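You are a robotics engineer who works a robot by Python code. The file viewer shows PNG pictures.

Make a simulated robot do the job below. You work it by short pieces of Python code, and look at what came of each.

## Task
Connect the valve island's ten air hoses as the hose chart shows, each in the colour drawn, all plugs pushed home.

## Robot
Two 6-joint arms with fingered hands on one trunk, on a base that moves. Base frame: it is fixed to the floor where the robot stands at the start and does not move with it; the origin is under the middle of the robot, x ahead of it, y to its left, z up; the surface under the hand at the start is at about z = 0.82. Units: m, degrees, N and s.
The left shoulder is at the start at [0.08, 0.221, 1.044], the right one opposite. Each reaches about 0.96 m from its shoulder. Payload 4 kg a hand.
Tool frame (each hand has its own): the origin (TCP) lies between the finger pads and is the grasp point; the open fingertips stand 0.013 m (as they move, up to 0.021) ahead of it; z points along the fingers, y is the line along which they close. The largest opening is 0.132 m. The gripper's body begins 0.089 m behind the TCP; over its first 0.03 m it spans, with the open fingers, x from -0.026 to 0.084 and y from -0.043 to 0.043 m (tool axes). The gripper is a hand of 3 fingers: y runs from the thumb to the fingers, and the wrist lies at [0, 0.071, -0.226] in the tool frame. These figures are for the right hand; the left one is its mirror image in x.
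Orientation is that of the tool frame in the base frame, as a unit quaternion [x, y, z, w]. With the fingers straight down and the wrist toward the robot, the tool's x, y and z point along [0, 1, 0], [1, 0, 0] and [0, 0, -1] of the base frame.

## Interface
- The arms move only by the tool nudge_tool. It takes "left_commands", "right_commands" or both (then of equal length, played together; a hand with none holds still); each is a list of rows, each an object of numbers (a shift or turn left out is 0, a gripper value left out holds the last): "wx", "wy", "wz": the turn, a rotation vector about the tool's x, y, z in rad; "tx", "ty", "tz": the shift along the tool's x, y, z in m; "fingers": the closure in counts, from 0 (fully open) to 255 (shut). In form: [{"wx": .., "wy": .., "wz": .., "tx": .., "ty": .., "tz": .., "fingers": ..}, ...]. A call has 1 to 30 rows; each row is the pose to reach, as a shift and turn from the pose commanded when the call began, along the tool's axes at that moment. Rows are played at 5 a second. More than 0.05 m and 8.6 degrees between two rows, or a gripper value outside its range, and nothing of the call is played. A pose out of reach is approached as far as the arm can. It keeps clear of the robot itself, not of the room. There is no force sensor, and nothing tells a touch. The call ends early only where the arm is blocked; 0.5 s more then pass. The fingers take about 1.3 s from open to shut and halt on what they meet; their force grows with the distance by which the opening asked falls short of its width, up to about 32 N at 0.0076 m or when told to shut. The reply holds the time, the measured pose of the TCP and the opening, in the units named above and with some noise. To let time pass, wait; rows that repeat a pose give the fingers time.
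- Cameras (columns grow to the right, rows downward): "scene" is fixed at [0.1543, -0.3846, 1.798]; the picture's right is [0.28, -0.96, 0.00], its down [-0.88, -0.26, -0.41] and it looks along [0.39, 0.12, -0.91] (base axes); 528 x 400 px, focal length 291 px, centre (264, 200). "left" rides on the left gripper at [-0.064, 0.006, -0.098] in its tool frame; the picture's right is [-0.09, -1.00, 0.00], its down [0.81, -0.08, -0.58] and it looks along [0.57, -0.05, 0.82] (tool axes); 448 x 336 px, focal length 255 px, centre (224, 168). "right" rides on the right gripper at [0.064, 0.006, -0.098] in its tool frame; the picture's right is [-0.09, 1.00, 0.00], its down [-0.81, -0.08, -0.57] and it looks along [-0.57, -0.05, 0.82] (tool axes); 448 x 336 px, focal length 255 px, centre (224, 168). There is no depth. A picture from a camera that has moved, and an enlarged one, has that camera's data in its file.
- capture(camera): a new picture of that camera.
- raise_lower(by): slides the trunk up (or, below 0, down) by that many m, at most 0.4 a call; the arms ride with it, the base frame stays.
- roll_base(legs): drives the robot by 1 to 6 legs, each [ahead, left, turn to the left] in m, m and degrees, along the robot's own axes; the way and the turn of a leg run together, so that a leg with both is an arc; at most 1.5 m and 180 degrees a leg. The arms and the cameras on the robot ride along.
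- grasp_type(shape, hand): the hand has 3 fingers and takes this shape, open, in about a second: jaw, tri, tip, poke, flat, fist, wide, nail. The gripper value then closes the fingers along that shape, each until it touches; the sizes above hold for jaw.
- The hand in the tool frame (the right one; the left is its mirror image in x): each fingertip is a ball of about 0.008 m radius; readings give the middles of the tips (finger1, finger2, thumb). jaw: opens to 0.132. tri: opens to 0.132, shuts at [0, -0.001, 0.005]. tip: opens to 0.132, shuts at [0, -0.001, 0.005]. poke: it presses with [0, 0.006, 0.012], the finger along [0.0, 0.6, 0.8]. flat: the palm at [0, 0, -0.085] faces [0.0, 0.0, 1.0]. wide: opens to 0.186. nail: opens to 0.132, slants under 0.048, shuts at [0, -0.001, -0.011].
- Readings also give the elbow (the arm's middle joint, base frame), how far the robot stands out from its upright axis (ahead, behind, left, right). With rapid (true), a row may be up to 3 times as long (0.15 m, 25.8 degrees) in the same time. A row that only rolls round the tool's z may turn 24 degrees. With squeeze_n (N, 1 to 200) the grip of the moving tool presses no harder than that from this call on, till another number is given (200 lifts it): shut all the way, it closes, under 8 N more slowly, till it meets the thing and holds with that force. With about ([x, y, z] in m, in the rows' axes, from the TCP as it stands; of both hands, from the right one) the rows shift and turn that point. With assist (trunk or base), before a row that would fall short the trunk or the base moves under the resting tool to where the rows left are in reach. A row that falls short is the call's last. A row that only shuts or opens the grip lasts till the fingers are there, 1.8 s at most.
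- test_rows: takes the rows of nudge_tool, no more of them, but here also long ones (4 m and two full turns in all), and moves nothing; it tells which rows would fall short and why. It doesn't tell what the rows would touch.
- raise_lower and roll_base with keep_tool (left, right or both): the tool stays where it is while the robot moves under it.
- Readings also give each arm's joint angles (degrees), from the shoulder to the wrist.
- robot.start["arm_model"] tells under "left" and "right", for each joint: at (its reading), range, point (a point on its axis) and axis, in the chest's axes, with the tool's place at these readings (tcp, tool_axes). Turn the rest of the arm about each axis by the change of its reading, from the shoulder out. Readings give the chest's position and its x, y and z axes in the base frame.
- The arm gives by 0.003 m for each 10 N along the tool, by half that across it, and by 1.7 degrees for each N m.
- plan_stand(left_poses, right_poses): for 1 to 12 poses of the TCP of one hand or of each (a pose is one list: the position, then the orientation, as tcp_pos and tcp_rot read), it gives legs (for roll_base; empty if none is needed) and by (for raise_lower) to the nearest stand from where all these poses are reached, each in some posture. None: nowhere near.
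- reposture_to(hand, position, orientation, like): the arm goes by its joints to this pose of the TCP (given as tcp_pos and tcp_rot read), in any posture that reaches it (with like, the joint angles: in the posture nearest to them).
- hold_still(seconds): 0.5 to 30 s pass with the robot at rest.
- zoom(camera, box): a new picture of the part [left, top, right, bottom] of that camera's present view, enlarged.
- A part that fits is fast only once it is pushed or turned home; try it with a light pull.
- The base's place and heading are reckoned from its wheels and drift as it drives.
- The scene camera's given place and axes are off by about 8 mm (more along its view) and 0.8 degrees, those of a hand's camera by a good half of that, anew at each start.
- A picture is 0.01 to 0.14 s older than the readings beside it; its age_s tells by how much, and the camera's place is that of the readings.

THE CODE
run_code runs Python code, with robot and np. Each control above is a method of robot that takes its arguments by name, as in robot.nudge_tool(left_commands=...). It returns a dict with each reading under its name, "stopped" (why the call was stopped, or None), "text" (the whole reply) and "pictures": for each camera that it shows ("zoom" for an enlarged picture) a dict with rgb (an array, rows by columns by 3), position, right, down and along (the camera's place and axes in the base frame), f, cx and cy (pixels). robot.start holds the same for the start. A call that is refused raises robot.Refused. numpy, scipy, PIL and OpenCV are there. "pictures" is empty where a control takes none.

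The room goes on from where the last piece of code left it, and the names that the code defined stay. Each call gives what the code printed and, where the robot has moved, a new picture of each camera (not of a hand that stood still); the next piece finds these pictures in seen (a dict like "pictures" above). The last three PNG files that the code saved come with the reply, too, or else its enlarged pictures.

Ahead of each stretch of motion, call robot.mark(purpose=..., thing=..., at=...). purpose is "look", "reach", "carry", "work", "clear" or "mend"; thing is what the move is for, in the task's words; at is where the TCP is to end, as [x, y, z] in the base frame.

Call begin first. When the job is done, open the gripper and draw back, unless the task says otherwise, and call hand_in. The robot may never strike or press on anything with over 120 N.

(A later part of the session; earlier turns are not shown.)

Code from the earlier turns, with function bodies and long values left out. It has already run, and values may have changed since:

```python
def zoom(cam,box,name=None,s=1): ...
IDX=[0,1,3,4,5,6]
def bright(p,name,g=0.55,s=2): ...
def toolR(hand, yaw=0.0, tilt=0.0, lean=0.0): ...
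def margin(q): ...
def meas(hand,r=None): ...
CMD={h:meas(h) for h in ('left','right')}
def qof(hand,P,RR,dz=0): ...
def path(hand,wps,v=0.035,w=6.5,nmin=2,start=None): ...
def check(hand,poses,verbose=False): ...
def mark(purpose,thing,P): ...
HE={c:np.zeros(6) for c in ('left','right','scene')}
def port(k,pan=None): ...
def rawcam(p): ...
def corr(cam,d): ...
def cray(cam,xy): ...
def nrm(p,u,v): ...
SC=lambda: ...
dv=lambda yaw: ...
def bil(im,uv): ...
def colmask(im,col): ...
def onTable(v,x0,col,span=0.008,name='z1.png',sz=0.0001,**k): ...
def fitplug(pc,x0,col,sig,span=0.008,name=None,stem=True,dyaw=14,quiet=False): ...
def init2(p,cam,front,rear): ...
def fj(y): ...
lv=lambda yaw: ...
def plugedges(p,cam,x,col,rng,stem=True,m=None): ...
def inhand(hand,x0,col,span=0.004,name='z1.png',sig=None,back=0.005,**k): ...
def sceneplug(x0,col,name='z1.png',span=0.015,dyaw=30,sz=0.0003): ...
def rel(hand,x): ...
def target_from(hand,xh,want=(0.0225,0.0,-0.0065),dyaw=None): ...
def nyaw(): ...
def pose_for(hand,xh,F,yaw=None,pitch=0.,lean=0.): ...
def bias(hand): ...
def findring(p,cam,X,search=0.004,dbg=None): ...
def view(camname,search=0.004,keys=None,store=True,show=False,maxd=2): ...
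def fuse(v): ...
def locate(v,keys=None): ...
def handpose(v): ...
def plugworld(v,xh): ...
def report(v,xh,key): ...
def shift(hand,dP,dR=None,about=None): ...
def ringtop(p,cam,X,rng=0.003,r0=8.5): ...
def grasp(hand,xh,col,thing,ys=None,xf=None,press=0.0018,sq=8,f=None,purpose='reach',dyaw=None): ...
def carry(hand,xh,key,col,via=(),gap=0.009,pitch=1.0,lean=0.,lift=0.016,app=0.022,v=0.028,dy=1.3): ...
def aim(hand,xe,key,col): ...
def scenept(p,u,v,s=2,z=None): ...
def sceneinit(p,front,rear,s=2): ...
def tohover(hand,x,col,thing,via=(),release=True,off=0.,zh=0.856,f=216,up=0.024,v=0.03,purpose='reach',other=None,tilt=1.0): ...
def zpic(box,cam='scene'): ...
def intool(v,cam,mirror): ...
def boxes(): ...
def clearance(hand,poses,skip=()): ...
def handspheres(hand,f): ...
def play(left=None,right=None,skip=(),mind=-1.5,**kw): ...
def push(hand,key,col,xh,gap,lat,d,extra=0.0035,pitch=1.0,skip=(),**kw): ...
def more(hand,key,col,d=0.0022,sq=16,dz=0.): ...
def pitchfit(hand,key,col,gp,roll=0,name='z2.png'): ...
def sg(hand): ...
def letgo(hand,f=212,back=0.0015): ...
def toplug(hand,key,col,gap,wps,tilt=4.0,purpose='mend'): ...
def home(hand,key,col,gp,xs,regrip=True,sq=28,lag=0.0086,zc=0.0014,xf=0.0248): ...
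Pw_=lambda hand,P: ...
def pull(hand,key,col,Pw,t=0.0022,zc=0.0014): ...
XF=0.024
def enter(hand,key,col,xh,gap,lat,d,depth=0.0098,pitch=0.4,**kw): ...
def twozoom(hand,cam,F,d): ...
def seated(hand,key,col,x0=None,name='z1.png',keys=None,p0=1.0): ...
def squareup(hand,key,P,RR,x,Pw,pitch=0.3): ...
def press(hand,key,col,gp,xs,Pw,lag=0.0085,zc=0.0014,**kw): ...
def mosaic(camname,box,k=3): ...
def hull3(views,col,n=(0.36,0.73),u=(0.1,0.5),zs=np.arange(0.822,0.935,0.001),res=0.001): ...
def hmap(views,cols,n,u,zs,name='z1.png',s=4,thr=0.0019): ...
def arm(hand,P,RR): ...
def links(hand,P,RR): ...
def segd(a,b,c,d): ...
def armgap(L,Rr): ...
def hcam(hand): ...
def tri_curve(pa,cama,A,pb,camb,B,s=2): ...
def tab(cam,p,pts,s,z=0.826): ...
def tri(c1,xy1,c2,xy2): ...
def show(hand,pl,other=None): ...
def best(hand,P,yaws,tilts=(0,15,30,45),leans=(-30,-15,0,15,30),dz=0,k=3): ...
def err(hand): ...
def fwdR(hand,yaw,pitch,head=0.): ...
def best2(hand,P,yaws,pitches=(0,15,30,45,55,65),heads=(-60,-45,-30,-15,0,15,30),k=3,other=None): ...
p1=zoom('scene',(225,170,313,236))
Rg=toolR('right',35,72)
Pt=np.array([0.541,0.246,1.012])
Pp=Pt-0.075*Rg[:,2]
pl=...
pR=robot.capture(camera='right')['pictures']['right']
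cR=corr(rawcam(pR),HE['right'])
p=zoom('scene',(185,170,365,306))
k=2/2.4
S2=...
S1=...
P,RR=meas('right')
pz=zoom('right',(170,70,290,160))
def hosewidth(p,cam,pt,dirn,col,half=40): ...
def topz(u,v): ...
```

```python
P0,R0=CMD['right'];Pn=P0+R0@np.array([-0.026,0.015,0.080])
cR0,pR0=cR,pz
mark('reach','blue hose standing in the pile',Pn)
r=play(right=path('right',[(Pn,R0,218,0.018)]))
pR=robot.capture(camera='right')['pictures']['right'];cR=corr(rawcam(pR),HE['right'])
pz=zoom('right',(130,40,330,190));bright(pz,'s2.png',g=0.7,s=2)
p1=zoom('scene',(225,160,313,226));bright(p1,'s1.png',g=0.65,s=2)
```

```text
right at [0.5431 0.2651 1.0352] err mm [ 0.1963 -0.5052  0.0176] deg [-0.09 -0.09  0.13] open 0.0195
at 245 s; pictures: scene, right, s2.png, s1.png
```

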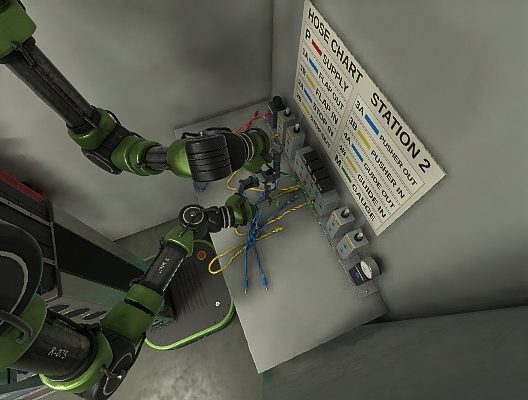

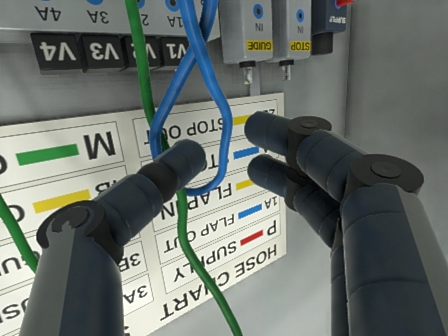

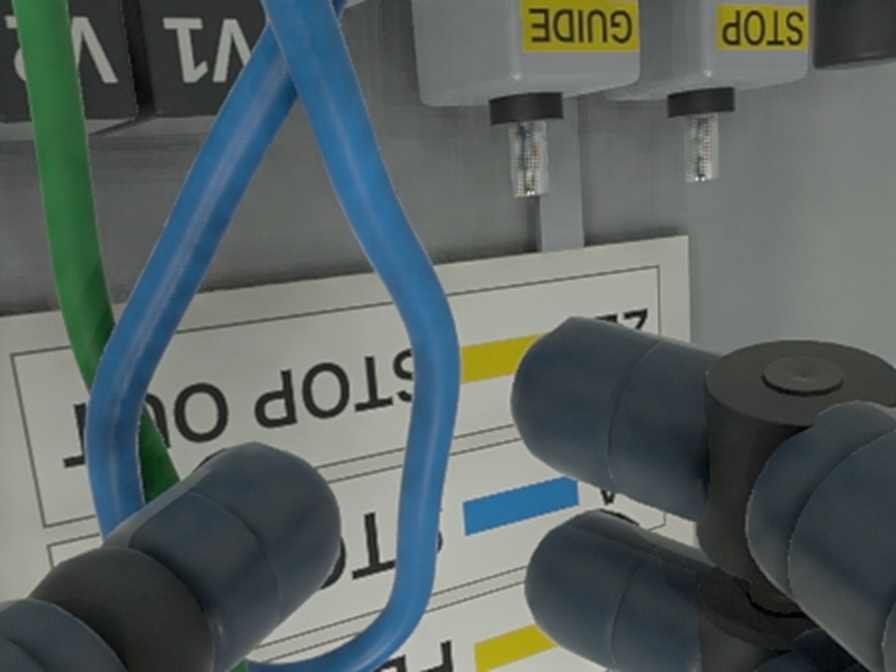

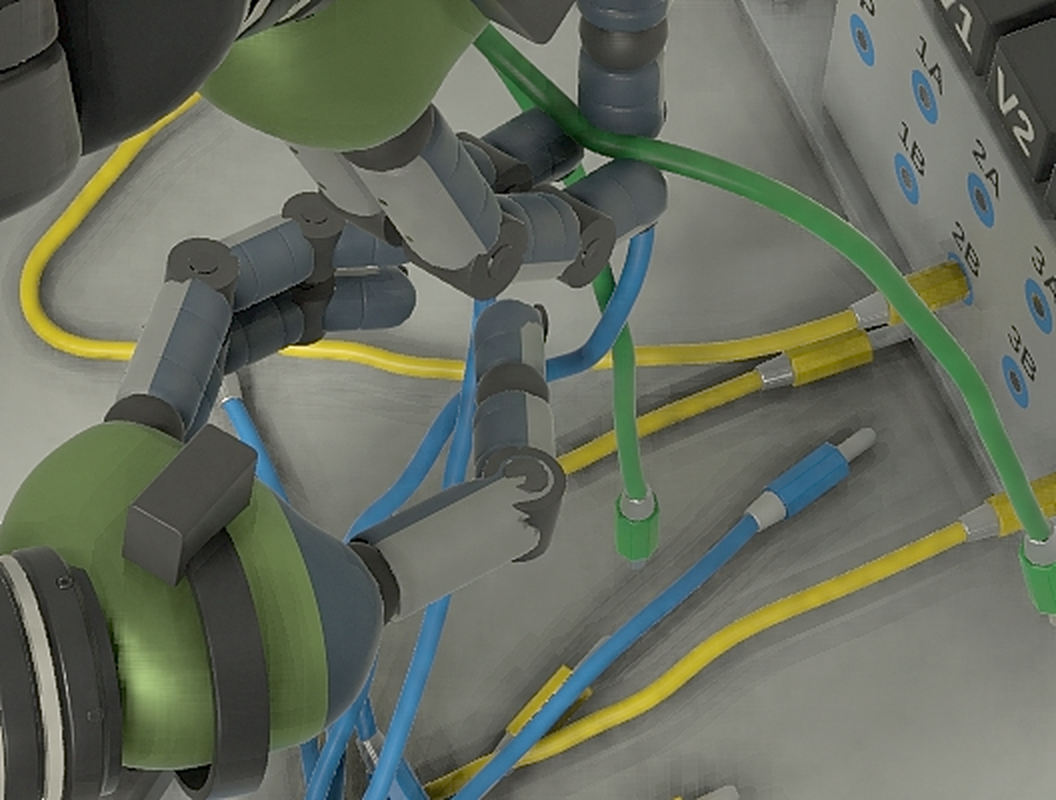

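```python
P,RR=meas('right')
for a,b in [((576,262),(437,355)),((478,0),(305,50)),((243,370),(113,445))]:
    X,e=tri(cR0,nrm(pR0,a[0]/2,a[1]/2),cR,nrm(pz,b[0]/2,b[1]/2));print(X.round(4),round(e*1e3,1),((X-P)@RR).round(4))
for pt,d in [((437,365),(0,1)),((424,450),(-0.15,1)),((415,560),(0,1)),((365,205),(0.5,1))]:
    c,w=hosewidth(pz,cR,np.array(pt)/2,d,'blue',half=30);o,dd=cray(cR,nrm(pz,*c));print(pt,round(w,4),[((o+dd*D/w-P)@RR).round(4).tolist() for D in (0.0055,0.006)])
```

```text
[0.573  0.2881 1.0202] 0.1 [0.0026 0.0016 0.0405]
[0.5399 0.2535 0.9903] 4.4 [ 0.0456 -0.0076  0.0051]
[0.5856 0.2475 1.0273] 1.8 [ 0.     -0.0389  0.0259]
(437, 365) 0.0361 [[0.0019, 0.0015, 0.039], [-0.004, 0.0012, 0.0515]]
(424, 450) 0.035 [[-0.0104, -0.0007, 0.0383], [-0.0174, -0.0012, 0.0508]]
(415, 560) 0.032 [[-0.0311, -0.0043, 0.0423], [-0.04, -0.0052, 0.0551]]
(365, 205) 0.0428 [[0.0285, -0.0037, 0.0236], [0.0251, -0.0045, 0.0347]]
at 245 s; pictures: none, as the robot has not moved
```

```python
P0,R0=CMD['right'];Pn=P0+R0@np.array([-0.010,0.0,0.0405])
mark('reach','blue hose standing in the pile',Pn)
r=play(right=path('right',[(Pn,R0,218,0.011)])+[(Pn,R0,255)]*2,squeeze_n=10);print(r['right_fingertips'])
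pR=robot.capture(camera='right')['pictures']['right'];bright(pR,'s3.png',g=0.6,s=2)
```

```text
right at [0.5765 0.2884 1.0332] err mm [-0.4988 -1.0954  1.0222] deg [-0.09 -0.09  0.13] open 0.0
[[0.0121, 0.0065, 0.0074], [-0.012, 0.0069, 0.0061], [-0.0001, -0.0096, 0.0045]]
at 249 s; pictures: scene, right, s3.png
```

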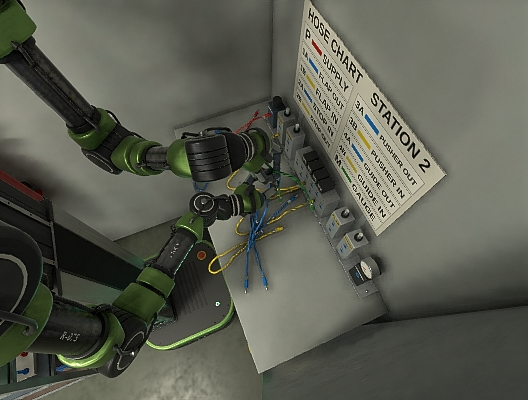

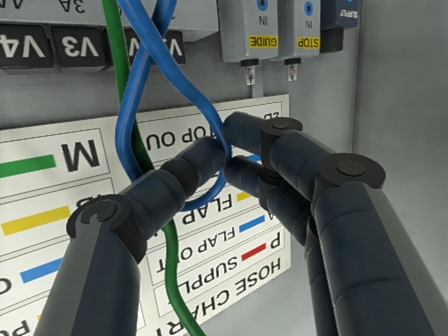

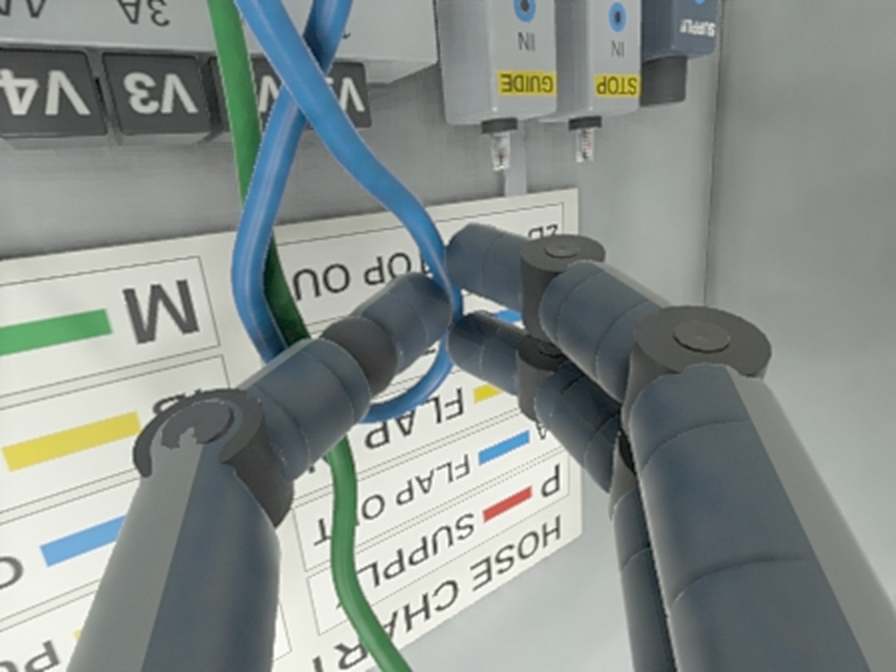

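```python
pR=robot.capture(camera='right')['pictures']['right'];cR=corr(rawcam(pR),HE['right']);P,RR=meas('right')
pz=zoom('right',(140,80,320,215));bright(pz,'s2.png',g=0.55,s=2)
p1=zoom('scene',(235,160,323,226));bright(p1,'s1.png',g=0.65,s=2)
```

```text
at 253 s; pictures: s2.png, s1.png
```

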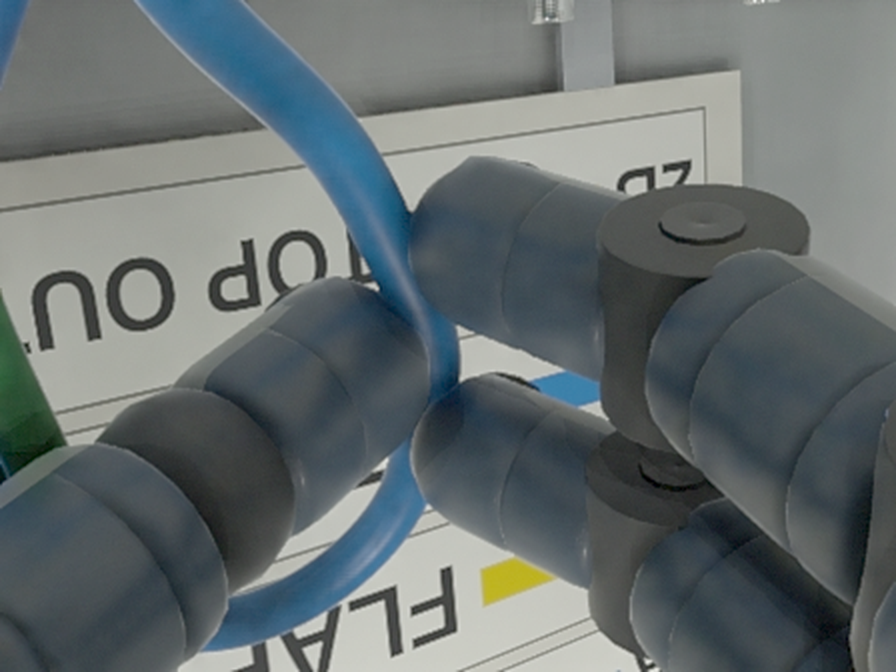

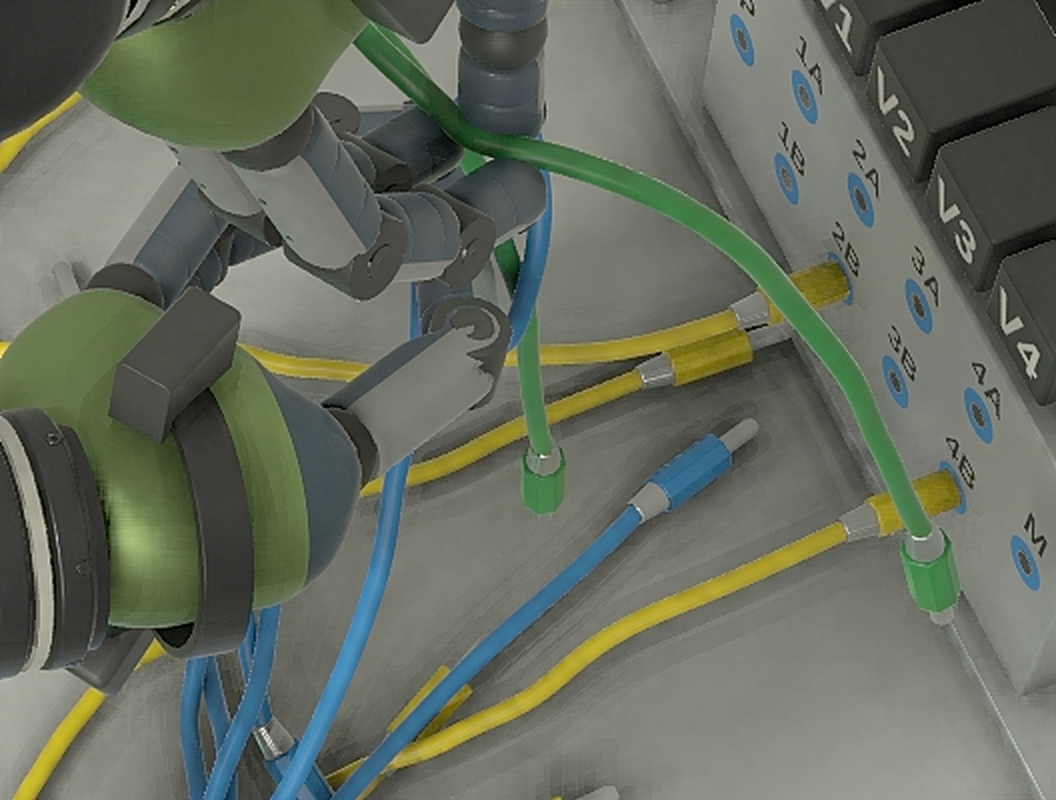

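```python
P0,R0=CMD['right'];Pn=P0+R0@np.array([0.0,0.0,0.009])
mark('mend','blue hose held only at the fingertips',Pn)
r=play(right=[(P0,R0,222),(P0+R0@[0,0,0.005],R0,222),(Pn,R0,222),(Pn,R0,255),(Pn,R0,255)],squeeze_n=10);print(r['right_fingertips'])
pz=zoom('right',(120,60,340,225));bright(pz,'s2.png',g=0.55,s=2)
```

```text
right at [0.5823 0.2941 1.0305] err mm [-1.7134 -0.2765  1.1034] deg [-0.09 -0.09  0.13] open 0.0
[[0.0121, 0.0065, 0.0074], [-0.0125, 0.0046, 0.0062], [0.0, -0.0098, 0.0055]]
at 257 s; pictures: scene, right, s2.png
```

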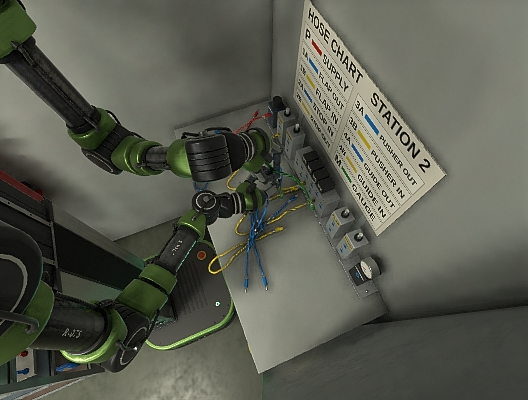

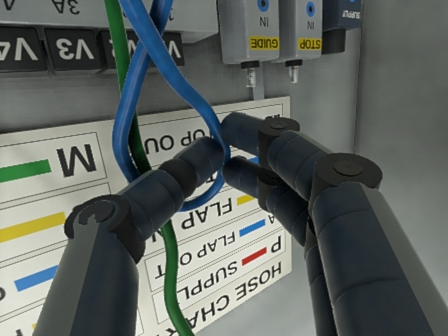

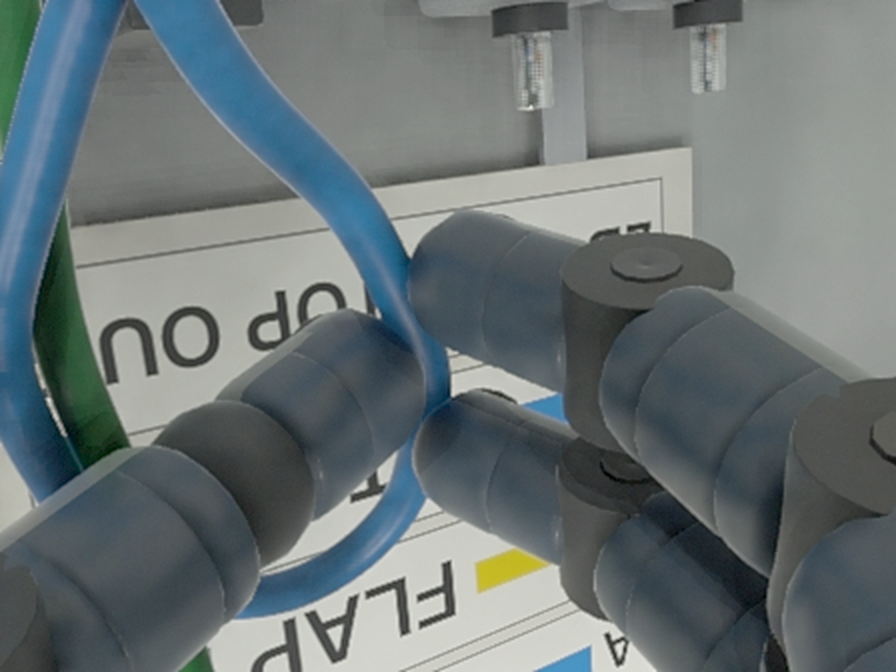

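```python
def best2(hand,P,yaws,pitches=(0,15,30,45,55,65,80),heads=(-60,-45,-30,-15,0,15,30,45),k=3,y0=-60):
    b=[];o='right' if hand=='left' else 'left'
    for y in yaws:
        for t in pitches:
            for h in heads:
                RR=fwdR(hand,y,t,h);q=qof(hand,np.array(P),RR)
                if q is not None: b.append((round(margin(q)),y,t,h,q[IDX].round().tolist()))
    b.sort(key=lambda x:-(min(x[0],12)*10-abs(x[2])*0.5-abs(x[3])*0.1-abs(x[1]-y0)*0.15))
    print(P,*[(x,round(float(armgap(*([(np.array(P),fwdR(hand,*x[1:4])),CMD[o]][::1 if hand=='left' else -1]))),2)) for x in b[:k]],sep='\n   ')
for P in [(0.57,0.25,1.29),(0.56,0.33,1.37),(0.57,0.5,1.35),(0.58,0.55,1.28)]: best2('left',P,(-60,-75),k=2)
for P,y,t in [((0.56,0.26,1.12),40,72),((0.52,0.22,1.19),50,72),((0.42,0.15,1.15),70,72),((0.40,0.15,1.09),80,70),((0.395,0.26,1.0),85,45),((0.395,0.40,0.845),85,8)]:
    print(P,arm('right',np.array(P),toolR('right',y,t)))
```

```text
(0.57, 0.25, 1.29)
   ((14, -75, 15, 0, [-40.0, 17.0, 128.0, -41.0, -101.0, -148.0]), 0.22)
   ((14, -75, 15, -15, [-38.0, 16.0, 130.0, -37.0, -101.0, -146.0]), 0.22)
(0.56, 0.33, 1.37)
   ((17, -60, 45, 45, [-49.0, 15.0, 129.0, -82.0, -92.0, -155.0]), 0.22)
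   ((11, -60, 30, 30, [-42.0, 19.0, 136.0, -66.0, -101.0, -156.0]), 0.21)
(0.57, 0.5, 1.35)
   ((16, -60, 80, 45, [-28.0, -16.0, 131.0, -108.0, -55.0, -120.0]), 0.25)
   ((14, -60, 80, -60, [39.0, -4.0, 133.0, 62.0, -71.0, -140.0]), 0.33)
(0.58, 0.55, 1.28)
   ((12, -60, 30, -60, [26.0, 10.0, 135.0, 19.0, -99.0, -153.0]), 0.33)
   ((14, -60, 45, -60, [34.0, 6.0, 133.0, 35.0, -90.0, -150.0]), 0.34)
(0.56, 0.26, 1.12) (array([-38., -22., 114., -67., -42., -31.]), array([ 0.08, -0.03,  1.22]), array([0.35, 0.18, 1.19]))
(0.52, 0.22, 1.19) (array([-23., -31., 131., -31., -28., -70.]), array([ 0.01, -0.03,  1.24]), array([0.33, 0.1 , 1.26]))
(0.42, 0.15, 1.15) (array([ 25., -39., 128.,  74., -55., 177.]), array([-0.03,  0.12,  1.26]), array([ 0.28, -0.03,  1.22]))
(0.4, 0.15, 1.09) (array([ 30., -34., 117.,  76., -67., 165.]), array([0.  , 0.12, 1.25]), array([ 0.29, -0.05,  1.17]))
(0.395, 0.26, 1.0) (array([ -28.,  -32.,  115.,   15.,  -27., -140.]), array([ 0.01, -0.05,  1.24]), array([0.31, 0.11, 1.16]))
(0.395, 0.4, 0.845) (array([-65.,   4.,  68., -42., -58., -89.]), array([0.19, 0.09, 1.21]), array([0.32, 0.37, 1.07]))
at 257 s; pictures: none, as the robot has not moved
```

```python
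pl=path('left',[(np.array([0.568,0.25,1.28]),fwdR('left',-60,35,15),255,0.018),(np.array([0.565,0.31,1.37]),fwdR('left',-60,50,40),255,0.018),(np.array([0.575,0.43,1.38]),fwdR('left',-60,62,45),255,0.022)],w=7)
print(len(pl),check('left',pl),min(armgap(a,CMD['right']) for a in pl))
mark('carry','green hose: drawn out of the blue loop',pl[-1][0])
r=play(left=pl)
pR=robot.capture(camera='right')['pictures']['right'];bright(pR,'s3.png',g=0.6,s=2)
p=zoom('scene',(170,110,370,262));bright(p,'s1.png',g=0.7,s=2.2)
```

```text
19 11.060778796183456 0.1395442974340387
left at [0.5742 0.4289 1.3807] err mm [-0.8003 -1.0659  0.7   ] deg [ 0.   -0.34  0.02] open 0.0
at 263 s; pictures: scene, left, s3.png, s1.png
```

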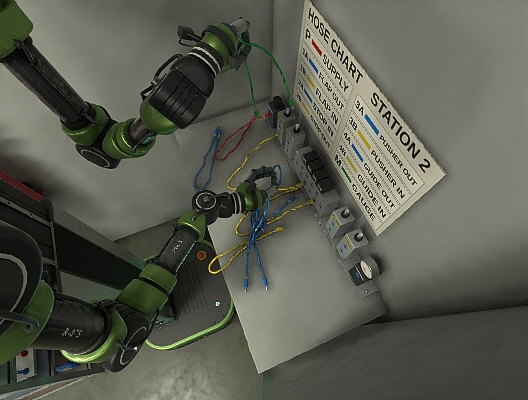

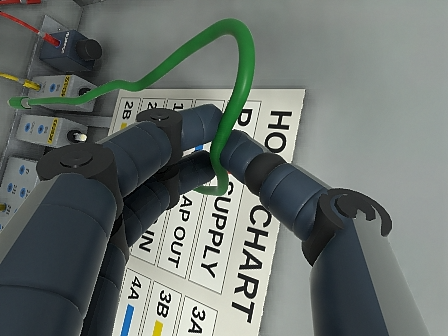

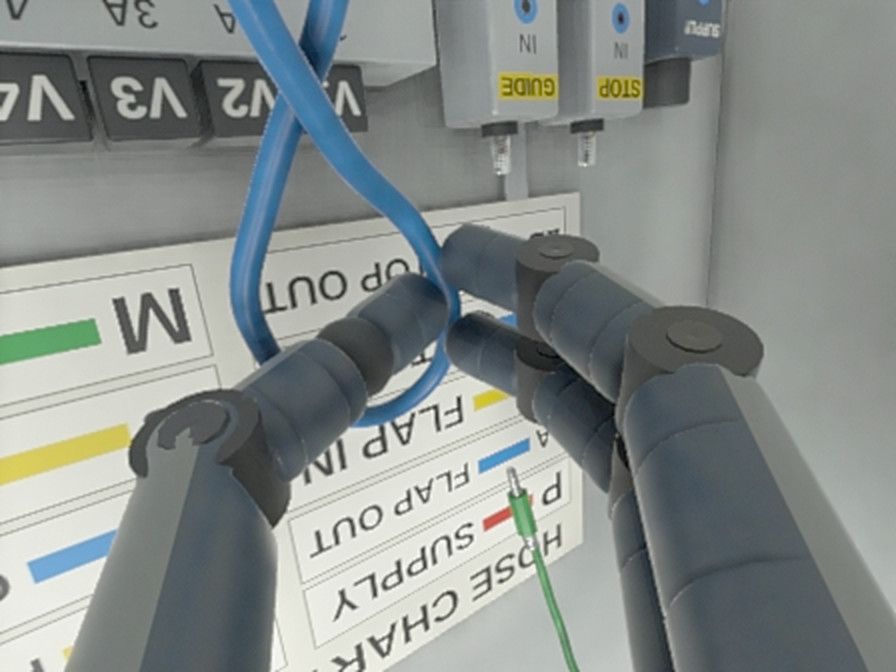

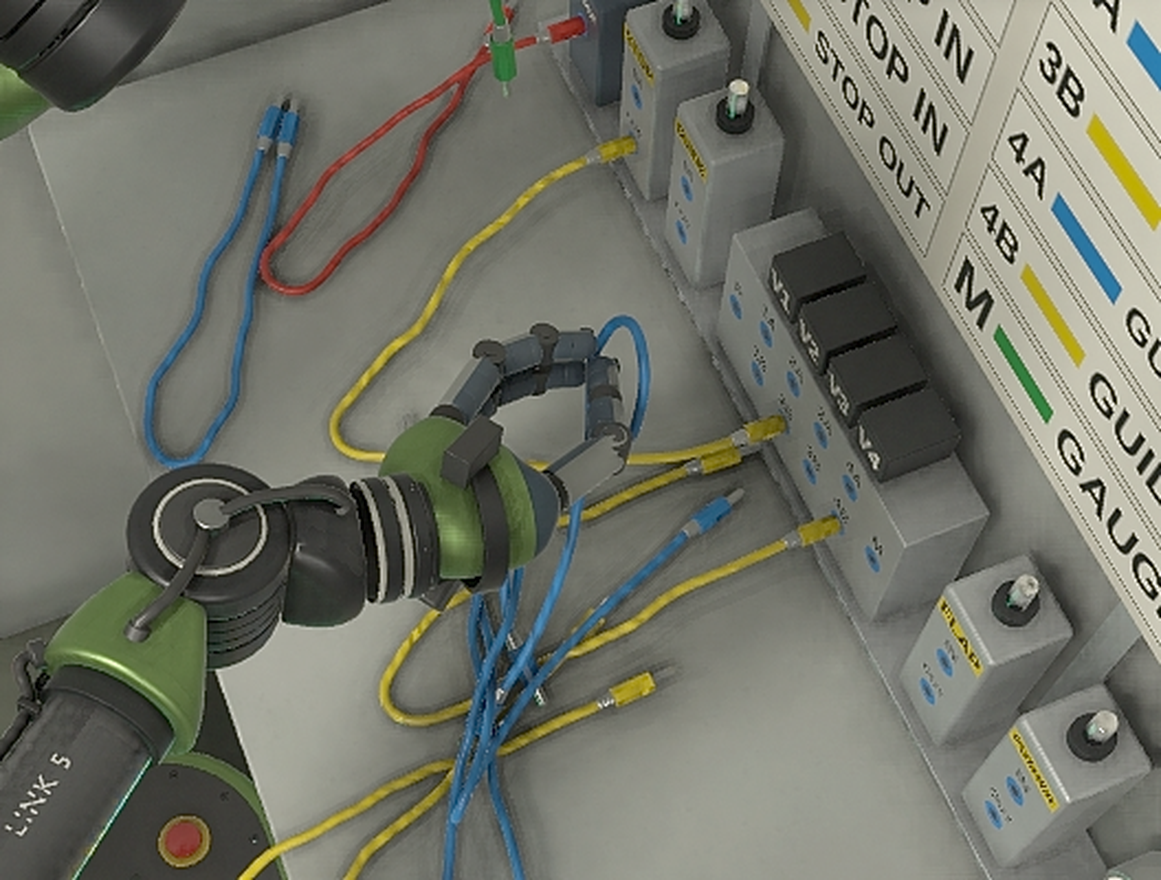

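```python
pl=path('right',[(np.array([0.57,0.28,1.11]),toolR('right',36,72),255,0.015),(np.array([0.545,0.25,1.20]),toolR('right',38,72),255,0.015)])
print(len(pl),check('right',pl),min(armgap(CMD['left'],a) for a in pl))
mark('carry','blue hose: drawn out of the pile',pl[-1][0])
r=play(right=pl)
pR=robot.capture(camera='right')['pictures']['right'];bright(pR,'s3.png',g=0.6,s=2)
p=zoom('scene',(185,150,365,286));bright(p,'s1.png',g=0.7,s=2.2)
```

```text
14 18.62292327481518 0.1793593694995498
right at [0.5427 0.2487 1.2008] err mm [-2.2626 -1.341   0.8   ] deg [-0.29  0.08  0.11] open 0.0
at 268 s; pictures: scene, right, s3.png, s1.png
```

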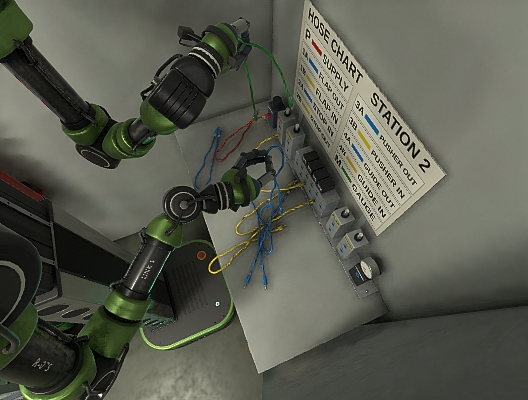

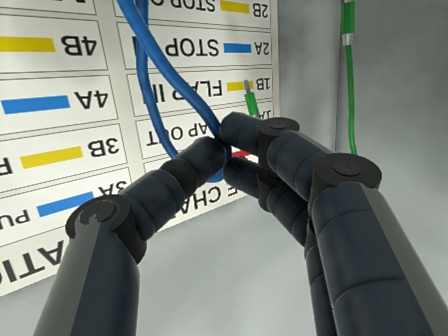

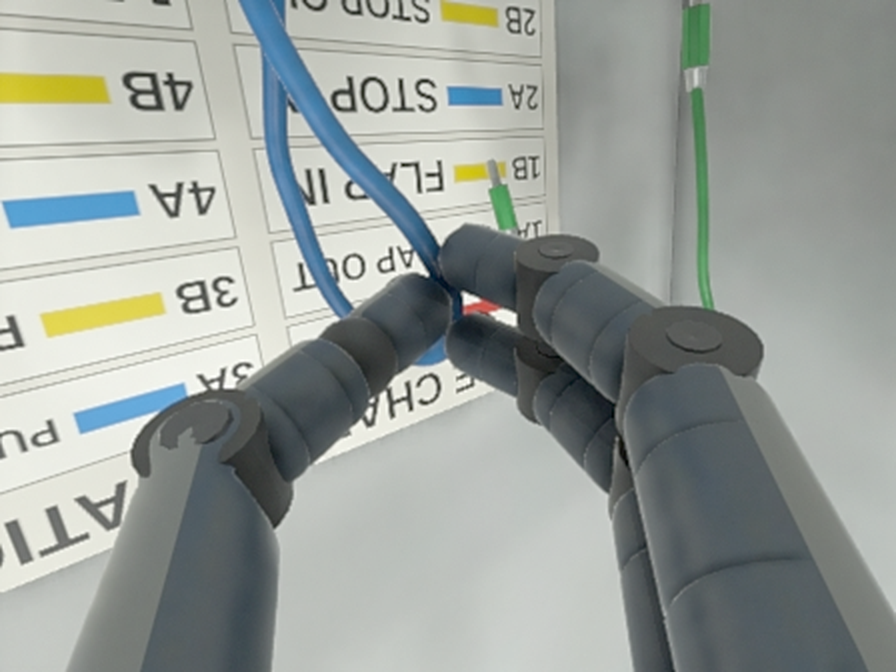

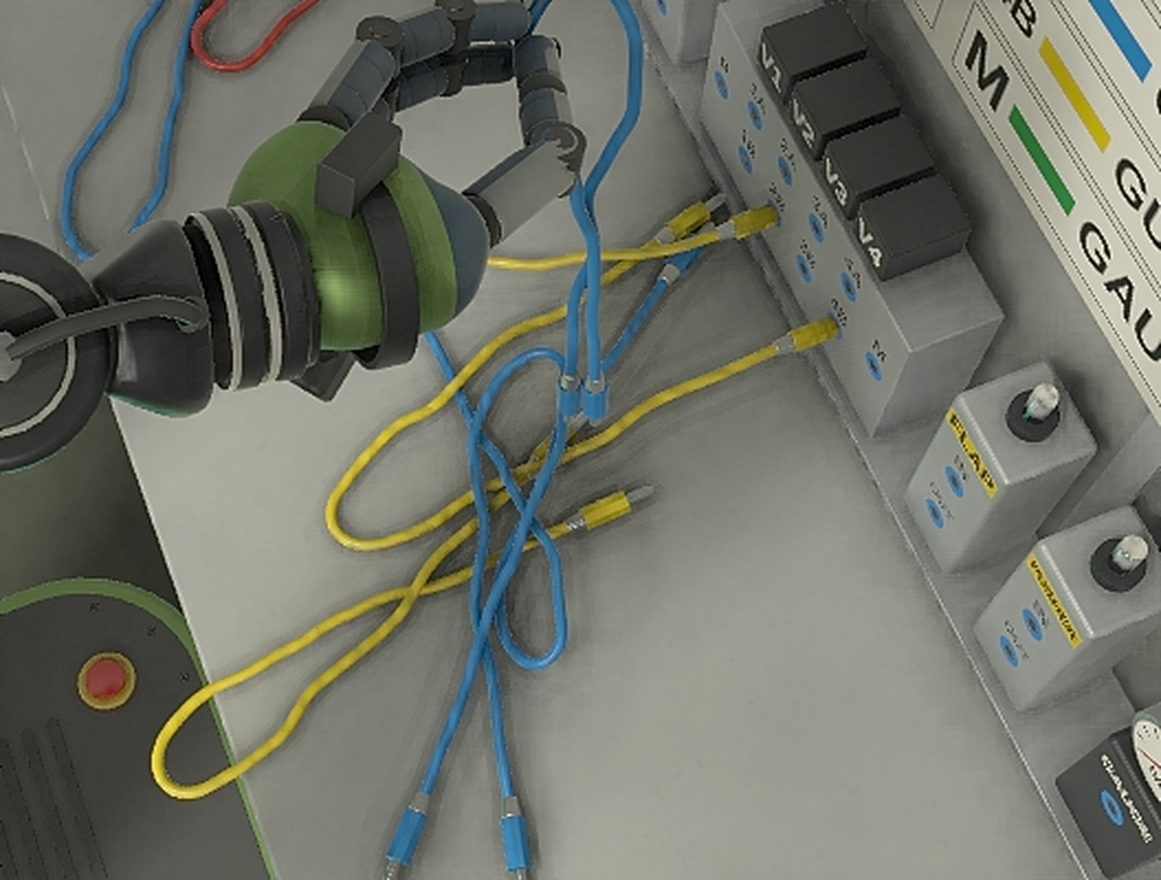

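```python
p1=zoom('scene',(228,172,328,248));bright(p1,'s1.png',g=0.65,s=2.4)
p2=zoom('scene',(200,205,320,296));bright(p2,'s2.png',g=0.65,s=2.4)
```

```text
at 274 s; pictures: s1.png, s2.png
```

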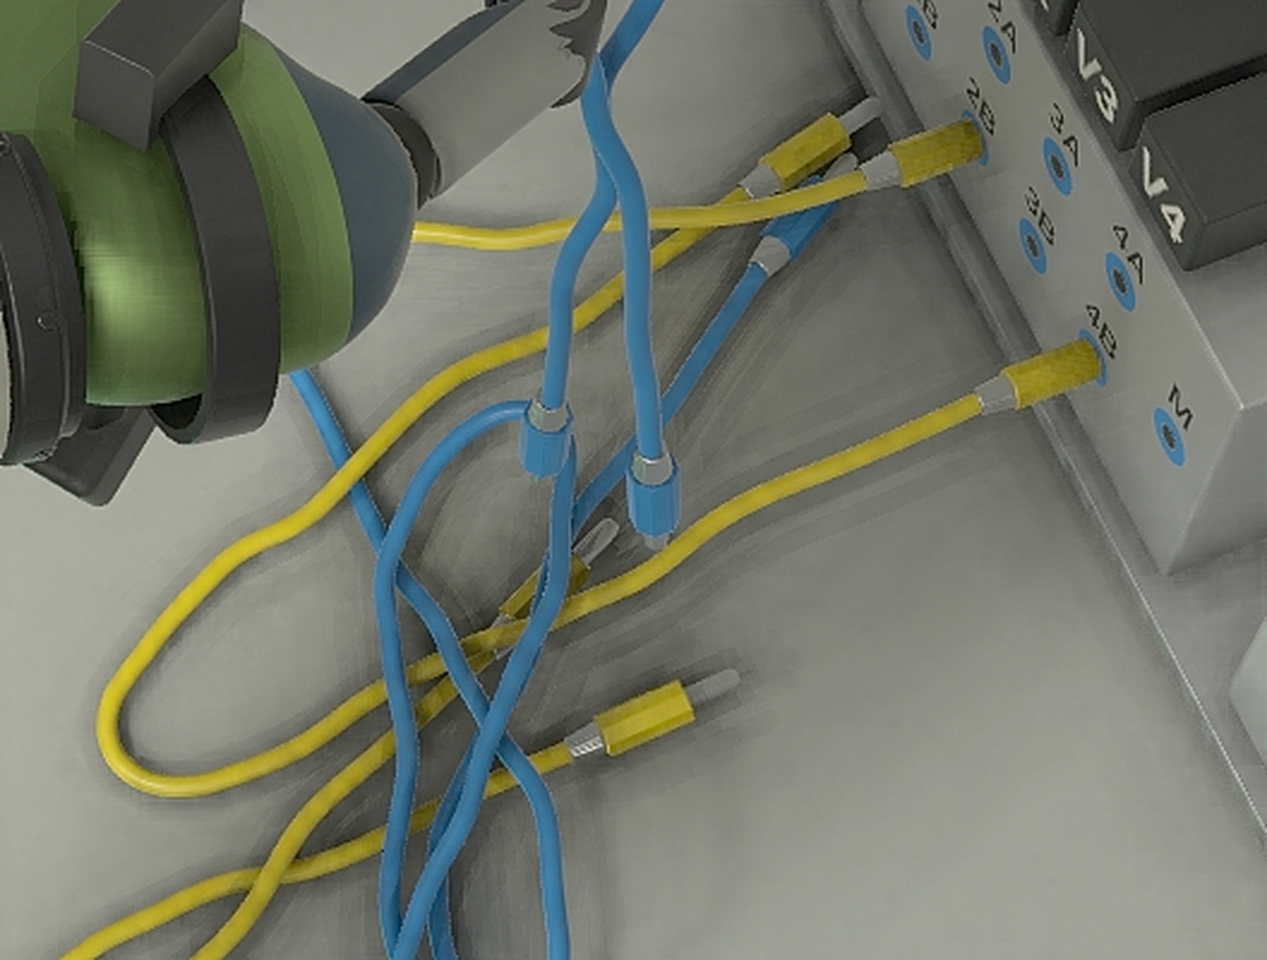

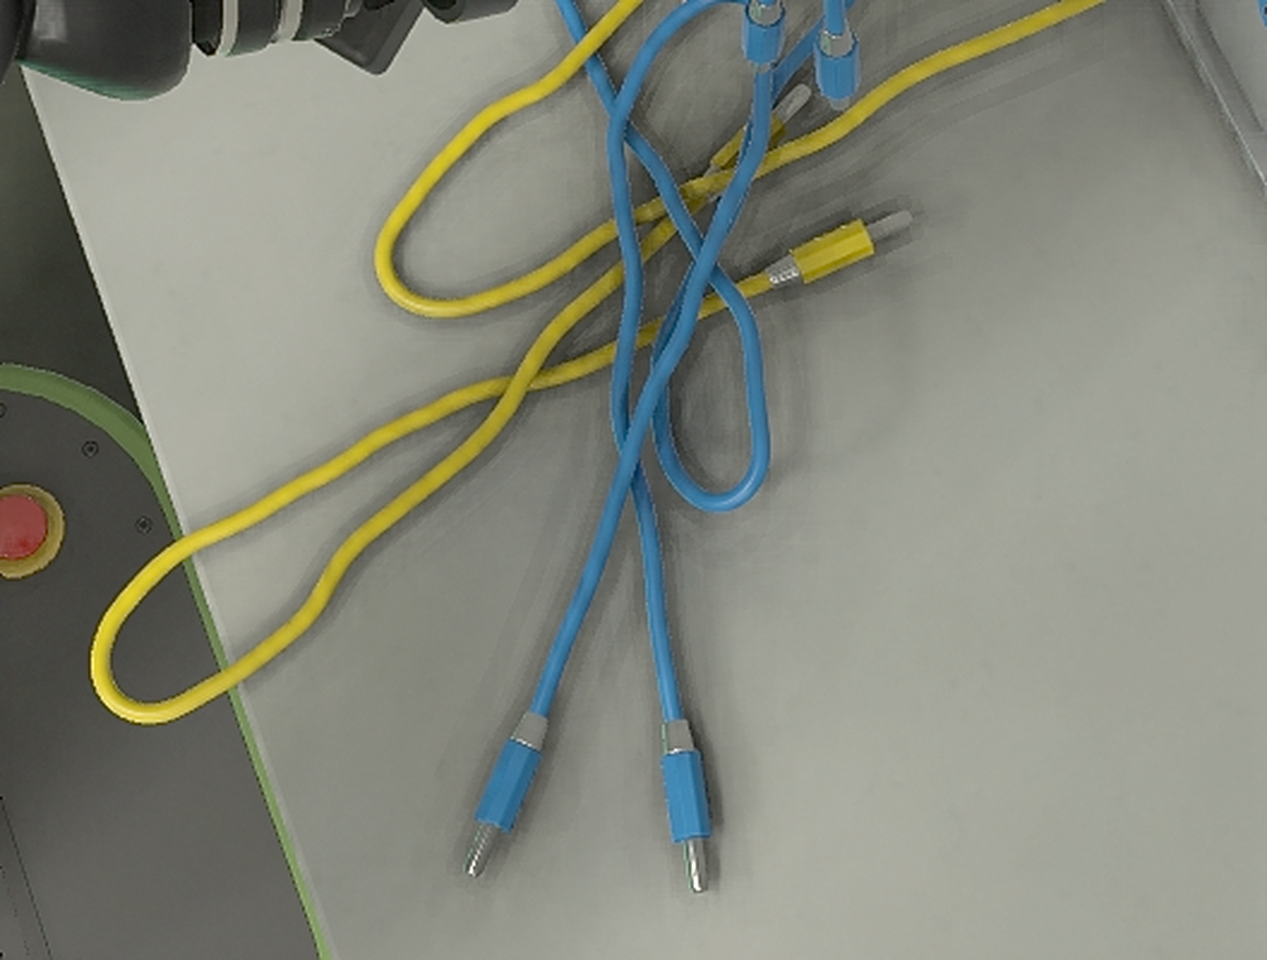

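```python
x1=sceneinit(p2,(492,825),(525,742),2.4);x2=sceneinit(p2,(691,836),(680,752),2.4);print(x1,x2)
for x in (x1,x2):
    g=np.r_[(x[:3]-XF*dv(x[3]))[:2],0.835]
    for dz in (0,-0.07,-0.135,-0.2):
        print(round(x[3]),dz,[None if q is None else (q[IDX].round().tolist(),round(margin(q))) for q in (qof('left',g,toolR('left',x[3],1),dz),qof('right',g,toolR('right',x[3],1),dz))])
for k_ in ('PUSHER OUT','FLAP OUT','GAUGE','M','FLAP IN','PUSHER IN','3B','1B','1A','3A','4A','2A'):
    S=port(k_);print(k_,[(dz,round(margin(qof('right',S-[0.017,0,-0.004],toolR('right',0,3),dz)))) for dz in (0,-0.04,-0.07,-0.1,-0.135,-0.17,-0.2)])
for k_ in ('GUIDE OUT','GUIDE IN','STOP IN','P','1B','1A','2A','3B','3A','4A','M'):
    S=port(k_);print('L',k_,[(dz,round(margin(qof('left',S-[0.017,0,-0.004],toolR('left',0,3),dz)))) for dz in (0,-0.04,-0.07,-0.1,-0.135,-0.17,-0.2)])
```

```text
[   0.3981    0.0548    0.8287 -133.9948    0.        0.    ] [   0.4533    0.0277    0.8287 -105.5295    0.        0.    ]
-134 0 [([-59.0, 9.0, 61.0, -18.0, -32.0, -152.0], 20), ([0.0, -7.0, 79.0, 26.0, -103.0, 42.0], 12)]
-134 -0.07 [([-59.0, 5.0, 79.0, -13.0, -45.0, -158.0], 14), ([0.0, -10.0, 94.0, 28.0, -113.0, 48.0], 2)]
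-134 -0.135 [([-59.0, 3.0, 91.0, -11.0, -56.0, -161.0], 11), ([0.0, -11.0, 106.0, 31.0, -123.0, 54.0], -8)]
-134 -0.2 [([-59.0, 4.0, 101.0, -10.0, -67.0, -163.0], 9), ([0.0, -10.0, 116.0, 35.0, -132.0, 62.0], -17)]
-106 0 [([-60.0, 20.0, 44.0, -42.0, -41.0, -109.0], 42), ([-1.0, 3.0, 68.0, 10.0, -110.0, 17.0], 5)]
-106 -0.07 [([-60.0, 14.0, 66.0, -33.0, -54.0, -122.0], 47), ([-1.0, -1.0, 85.0, 12.0, -123.0, 20.0], -8)]
-106 -0.135 [([-60.0, 12.0, 80.0, -29.0, -64.0, -129.0], 43), ([-1.0, -2.0, 97.0, 13.0, -133.0, 23.0], -18)]
-106 -0.2 [([-60.0, 12.0, 90.0, -27.0, -74.0, -134.0], 38), ([-1.0, -1.0, 107.0, 17.0, -144.0, 27.0], -29)]
PUSHER OUT [(0, -99), (-0.04, 36), (-0.07, 31), (-0.1, 26), (-0.135, 21), (-0.17, 17), (-0.2, 13)]
FLAP OUT [(0, -99), (-0.04, 31), (-0.07, 27), (-0.1, 22), (-0.135, 17), (-0.17, 13), (-0.2, 9)]
GAUGE [(0, 36), (-0.04, 37), (-0.07, 33), (-0.1, 28), (-0.135, 24), (-0.17, 20), (-0.2, 16)]
M [(0, -99), (-0.04, 24), (-0.07, 23), (-0.1, 17), (-0.135, 12), (-0.17, 7), (-0.2, 4)]
FLAP IN [(0, 32), (-0.04, 24), (-0.07, 20), (-0.1, 16), (-0.135, 11), (-0.17, 7), (-0.2, 4)]
PUSHER IN [(0, 35), (-0.04, 28), (-0.07, 23), (-0.1, 19), (-0.135, 15), (-0.17, 11), (-0.2, 8)]
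3B [(0, -99), (-0.04, -99), (-0.07, -99), (-0.1, -99), (-0.135, 18), (-0.17, 11), (-0.2, 7)]
1B [(0, -99), (-0.04, -99), (-0.07, -99), (-0.1, -99), (-0.135, -99), (-0.17, -99), (-0.2, 12)]
1A [(0, -99), (-0.04, -99), (-0.07, -99), (-0.1, -99), (-0.135, 11), (-0.17, 9), (-0.2, 3)]
3A [(0, -99), (-0.04, -99), (-0.07, 22), (-0.1, 15), (-0.135, 9), (-0.17, 4), (-0.2, 0)]
4A [(0, -99), (-0.04, 25), (-0.07, 19), (-0.1, 14), (-0.135, 8), (-0.17, 4), (-0.2, 0)]
2A [(0, -99), (-0.04, -99), (-0.07, -99), (-0.1, 19), (-0.135, 11), (-0.17, 5), (-0.2, 1)]
L GUIDE OUT [(0, -99), (-0.04, 35), (-0.07, 30), (-0.1, 25), (-0.135, 20), (-0.17, 15), (-0.2, 12)]
L GUIDE IN [(0, 34), (-0.04, 27), (-0.07, 22), (-0.1, 18), (-0.135, 14), (-0.17, 10), (-0.2, 6)]
L STOP IN [(0, 38), (-0.04, 32), (-0.07, 27), (-0.1, 23), (-0.135, 19), (-0.17, 15), (-0.2, 11)]
L P [(0, -99), (-0.04, 28), (-0.07, 23), (-0.1, 18), (-0.135, 13), (-0.17, 9), (-0.2, 5)]
L 1B [(0, -99), (-0.04, -99), (-0.07, 27), (-0.1, 21), (-0.135, 15), (-0.17, 11), (-0.2, 7)]
L 1A [(0, 17), (-0.04, 23), (-0.07, 18), (-0.1, 14), (-0.135, 9), (-0.17, 5), (-0.2, 1)]
L 2A [(0, -99), (-0.04, 24), (-0.07, 18), (-0.1, 13), (-0.135, 8), (-0.17, 4), (-0.2, 0)]
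L 3B [(0, -99), (-0.04, -99), (-0.07, -99), (-0.1, 24), (-0.135, 16), (-0.17, 10), (-0.2, 6)]
L 3A [(0, -99), (-0.04, -99), (-0.07, 20), (-0.1, 14), (-0.135, 8), (-0.17, 4), (-0.2, 0)]
L 4A [(0, -99), (-0.04, -99), (-0.07, -99), (-0.1, 16), (-0.135, 9), (-0.17, 4), (-0.2, 0)]
L M [(0, -99), (-0.04, -99), (-0.07, -99), (-0.1, -99), (-0.135, 17), (-0.17, 10), (-0.2, 5)]
at 274 s; pictures: none, as the robot has not moved
```

```python
wps=[(np.array([0.58,0.05,1.19]),fwdR('right',30,65,20),255,0.028),(np.array([0.66,-0.10,1.15]),fwdR('right',35,60,10),255,0.022),(np.array([0.655,-0.115,1.08]),fwdR('right',45,52,10),255,0.014),
     (np.array([0.58,-0.115,1.01]),fwdR('right',65,38,5),255,0.02),(np.array([0.49,-0.11,0.93]),fwdR('right',88,22,0),255,0.02),(np.array([0.425,-0.105,0.848]),fwdR('right',108,6,0),255,0.018)]
pl=path('right',wps,w=7);show('right',pl[::2]+pl[-1:])
for P in [(0.62,-0.03,1.2),(0.6,-0.03,1.1),(0.5,-0.03,0.98),(0.39,-0.03,0.85)]:
    b=[]
    for y in (-90,-75):
        for t in (0,15,30,45,60):
            for h in (-90,-60,-45,-30,0):
                RR=fwdR('left',y,t,h);q=qof('left',np.array(P),RR)
                if q is not None: b.append((round(margin(q)),y,t,h,q[IDX].round().tolist(),(np.array(P)+RR@[0,.0707,-.2256]).round(2).tolist()))
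    b.sort(key=lambda x:-(min(x[0],15)*10-x[2]*0.5));print(P,*b[:2],sep='\n   ')
```

```text
[0.546 0.237 1.2  ] [-38. -25. 129. -58. -51. -45.] 18 {}
[0.552 0.183 1.199] [-29. -28. 132. -55. -46. -51.] 15 {}
[0.562 0.126 1.196] [-19. -29. 133. -50. -41. -59.] 14 {}
[0.573 0.075 1.192] [ -9. -29. 132. -45. -37. -67.] 15 {}
[0.588 0.029 1.188] [  1. -27. 131. -38. -33. -78.] 16 {}
[ 0.612 -0.019  1.18 ] [ 10. -22. 127. -25. -29. -94.] 20 {}
[ 0.639 -0.062  1.17 ] [  16.  -17.  121.  -17.  -26. -106.] 26 {}
[ 0.657 -0.092  1.158] [  19.  -13.  116.  -15.  -23. -111.] 31 {}
[ 0.66  -0.104  1.141] [  21.  -12.  113.  -12.  -20. -117.] 34 {}
[ 0.658 -0.112  1.113] [  22.  -11.  109.   -4.  -17. -130.] 38 {}
[ 0.655 -0.115  1.082] [  23.  -11.  105.    3.  -14. -142.] 30 {}
[ 0.638 -0.115  1.055] [  24.  -12.  103.   22.  -14. -169.] 3 {}
[ 0.603 -0.115  1.028] [ 27. -15. 104.  41. -16. 162.] 10 {}
[ 0.57  -0.115  1.001] [ 30. -18. 104.  53. -21. 140.] 32 {}
[ 0.539 -0.113  0.975] [ 33. -20. 103.  58. -28. 126.] 44 {}
[ 0.509 -0.111  0.948] [ 36. -21. 102.  59. -34. 116.] 45 {}
[ 0.482 -0.109  0.921] [ 38. -21.  99.  57. -40. 108.] 45 {}
[ 0.458 -0.108  0.894] [ 41. -20.  96.  55. -47. 103.] 46 {}
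[ 0.437 -0.106  0.865] [ 42. -19.  92.  51. -52.  99.] 47 {}
[ 0.425 -0.105  0.848] [ 42. -18.  89.  48. -55.  96.] 48 {}
[ 0.425 -0.105  0.848] [ 42. -18.  89.  48. -55.  96.] 48 {}
(0.62, -0.03, 1.2)
   (32, -90, 0, -90, [-52.0, 46.0, 63.0, -31.0, -83.0, -131.0], [0.55, -0.03, 1.43])
   (32, -90, 0, -60, [-52.0, 46.0, 63.0, -31.0, -83.0, -131.0], [0.55, -0.03, 1.43])
(0.6, -0.03, 1.1)
   (42, -90, 0, -90, [-53.0, 42.0, 55.0, -33.0, -73.0, -123.0], [0.53, -0.03, 1.33])
   (42, -90, 0, -60, [-53.0, 42.0, 55.0, -33.0, -73.0, -123.0], [0.53, -0.03, 1.33])
(0.5, -0.03, 0.98)
   (45, -90, 0, -90, [-62.0, 32.0, 51.0, -38.0, -67.0, -108.0], [0.43, -0.03, 1.21])
   (45, -90, 0, -60, [-62.0, 32.0, 51.0, -38.0, -67.0, -108.0], [0.43, -0.03, 1.21])
(0.39, -0.03, 0.85)
   (37, -90, 15, -90, [-70.0, 22.0, 43.0, -47.0, -48.0, -77.0], [0.32, 0.03, 1.07])
   (33, -90, 15, -60, [-74.0, 23.0, 39.0, -58.0, -52.0, -68.0], [0.29, 0.02, 1.06])
at 274 s; pictures: none, as the robot has not moved
```

```python
wps=[(np.array([0.59,0.10,1.20]),fwdR('right',-10,60,15),255,0.028),(np.array([0.655,-0.08,1.17]),fwdR('right',-90,50,0),255,0.022),(np.array([0.66,-0.12,1.09]),fwdR('right',-120,42,0),255,0.014),
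     (np.array([0.59,-0.125,1.02]),fwdR('right',-135,35,-10),255,0.02),(np.array([0.49,-0.125,0.93]),fwdR('right',-150,22,-20),255,0.02),(np.array([0.42,-0.125,0.848]),fwdR('right',-160,8,-20),255,0.018)]
pl=path('right',wps,w=7.5);show('right',pl[::2]+pl[-1:])
```

```text
[0.548 0.238 1.2  ] [-39. -24. 129. -57. -53. -44.] 18 {}
[0.563 0.187 1.2  ] [-33. -23. 132. -50. -62. -46.] 15 {}
[0.579 0.135 1.2  ] [-25. -20. 134. -43. -73. -48.] 13 {}
[0.594 0.089 1.2  ] [-18. -15. 134. -37. -84. -48.] 13 {}
[0.609 0.046 1.198] [ -8. -11. 133. -28. -91. -44.] 14 {}
[0.625 0.005 1.193] [  0.  -6. 130. -20. -98. -40.] 17 {}
[ 0.64  -0.031  1.186] [   7.   -1.  126.  -12. -104.  -33.] 11 {}
[ 0.65  -0.061  1.178] [  13.    3.  121.   -4. -110.  -24.] 5 {}
[ 0.655 -0.083  1.168] [  17.    7.  117.    4. -115.  -14.] 0 {}
[ 0.658 -0.099  1.149] [  20.    8.  112.   10. -115.   -8.] 0 {}
[ 0.659 -0.112  1.121] [  23.    9.  107.   15. -114.   -2.] 1 {}
[ 0.66  -0.12   1.093] [  25.   10.  101.   20. -112.    5.] 3 {}
[ 0.646 -0.123  1.066] [  25.    8.   99.   21. -110.   10.] 5 {}
[ 0.611 -0.125  1.037] [  27.    4.  100.   21. -108.   13.] 7 {}
[ 0.579 -0.125  1.01 ] [  28.    0.  101.   22. -107.   17.] 8 {}
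[ 0.549 -0.125  0.984] [  29.   -3.  100.   22. -106.   20.] 9 {}
[ 0.519 -0.125  0.958] [  31.   -5.   98.   22. -106.   22.] 9 {}
[ 0.491 -0.125  0.931] [  33.   -6.   96.   22. -105.   24.] 10 {}
[ 0.466 -0.125  0.905] [  35.   -6.   92.   22. -104.   25.] 11 {'rwall': 9.2}
[ 0.443 -0.125  0.878] [  37.   -6.   86.   22. -104.   27.] 11 {'rwall': 1.1}
[ 0.424 -0.125  0.853] [  39.   -5.   81.   22. -103.   28.] 12 {'rwall': -6.7}
[ 0.42  -0.125  0.848] [  39.   -4.   80.   22. -103.   28.] 12 {'rwall': -8.5}
at 274 s; pictures: none, as the robot has not moved
```

```python
wps=[(np.array([0.585,0.10,1.205]),fwdR('right',-10,62,15),255,0.028),(np.array([0.635,-0.07,1.18]),fwdR('right',-85,60,5),255,0.022),(np.array([0.645,-0.115,1.15]),fwdR('right',-115,56,5),255,0.014)]
pl=path('right',wps,w=7);print(len(pl),check('right',pl),min(armgap(CMD['left'],a) for a in pl))
mark('carry','blue hose: to the free far-right lane',pl[-1][0])
r=play(right=pl)
pR=robot.capture(camera='right')['pictures']['right'];bright(pR,'s3.png',g=0.6,s=2);cR=corr(rawcam(pR),HE['right'])
p=zoom('scene',(225,230,405,366));bright(p,'s1.png',g=0.7,s=2.2)
```

```text
22 5.908983373443917 0.18059826898172074
right near: {'rwall': 8.5}
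right at [ 0.6444 -0.1131  1.1534] err mm [-0.6004  1.8503  3.4   ] deg [-0.18 -0.08  0.09] open 0.0
at 281 s; pictures: scene, right, s3.png, s1.png
```

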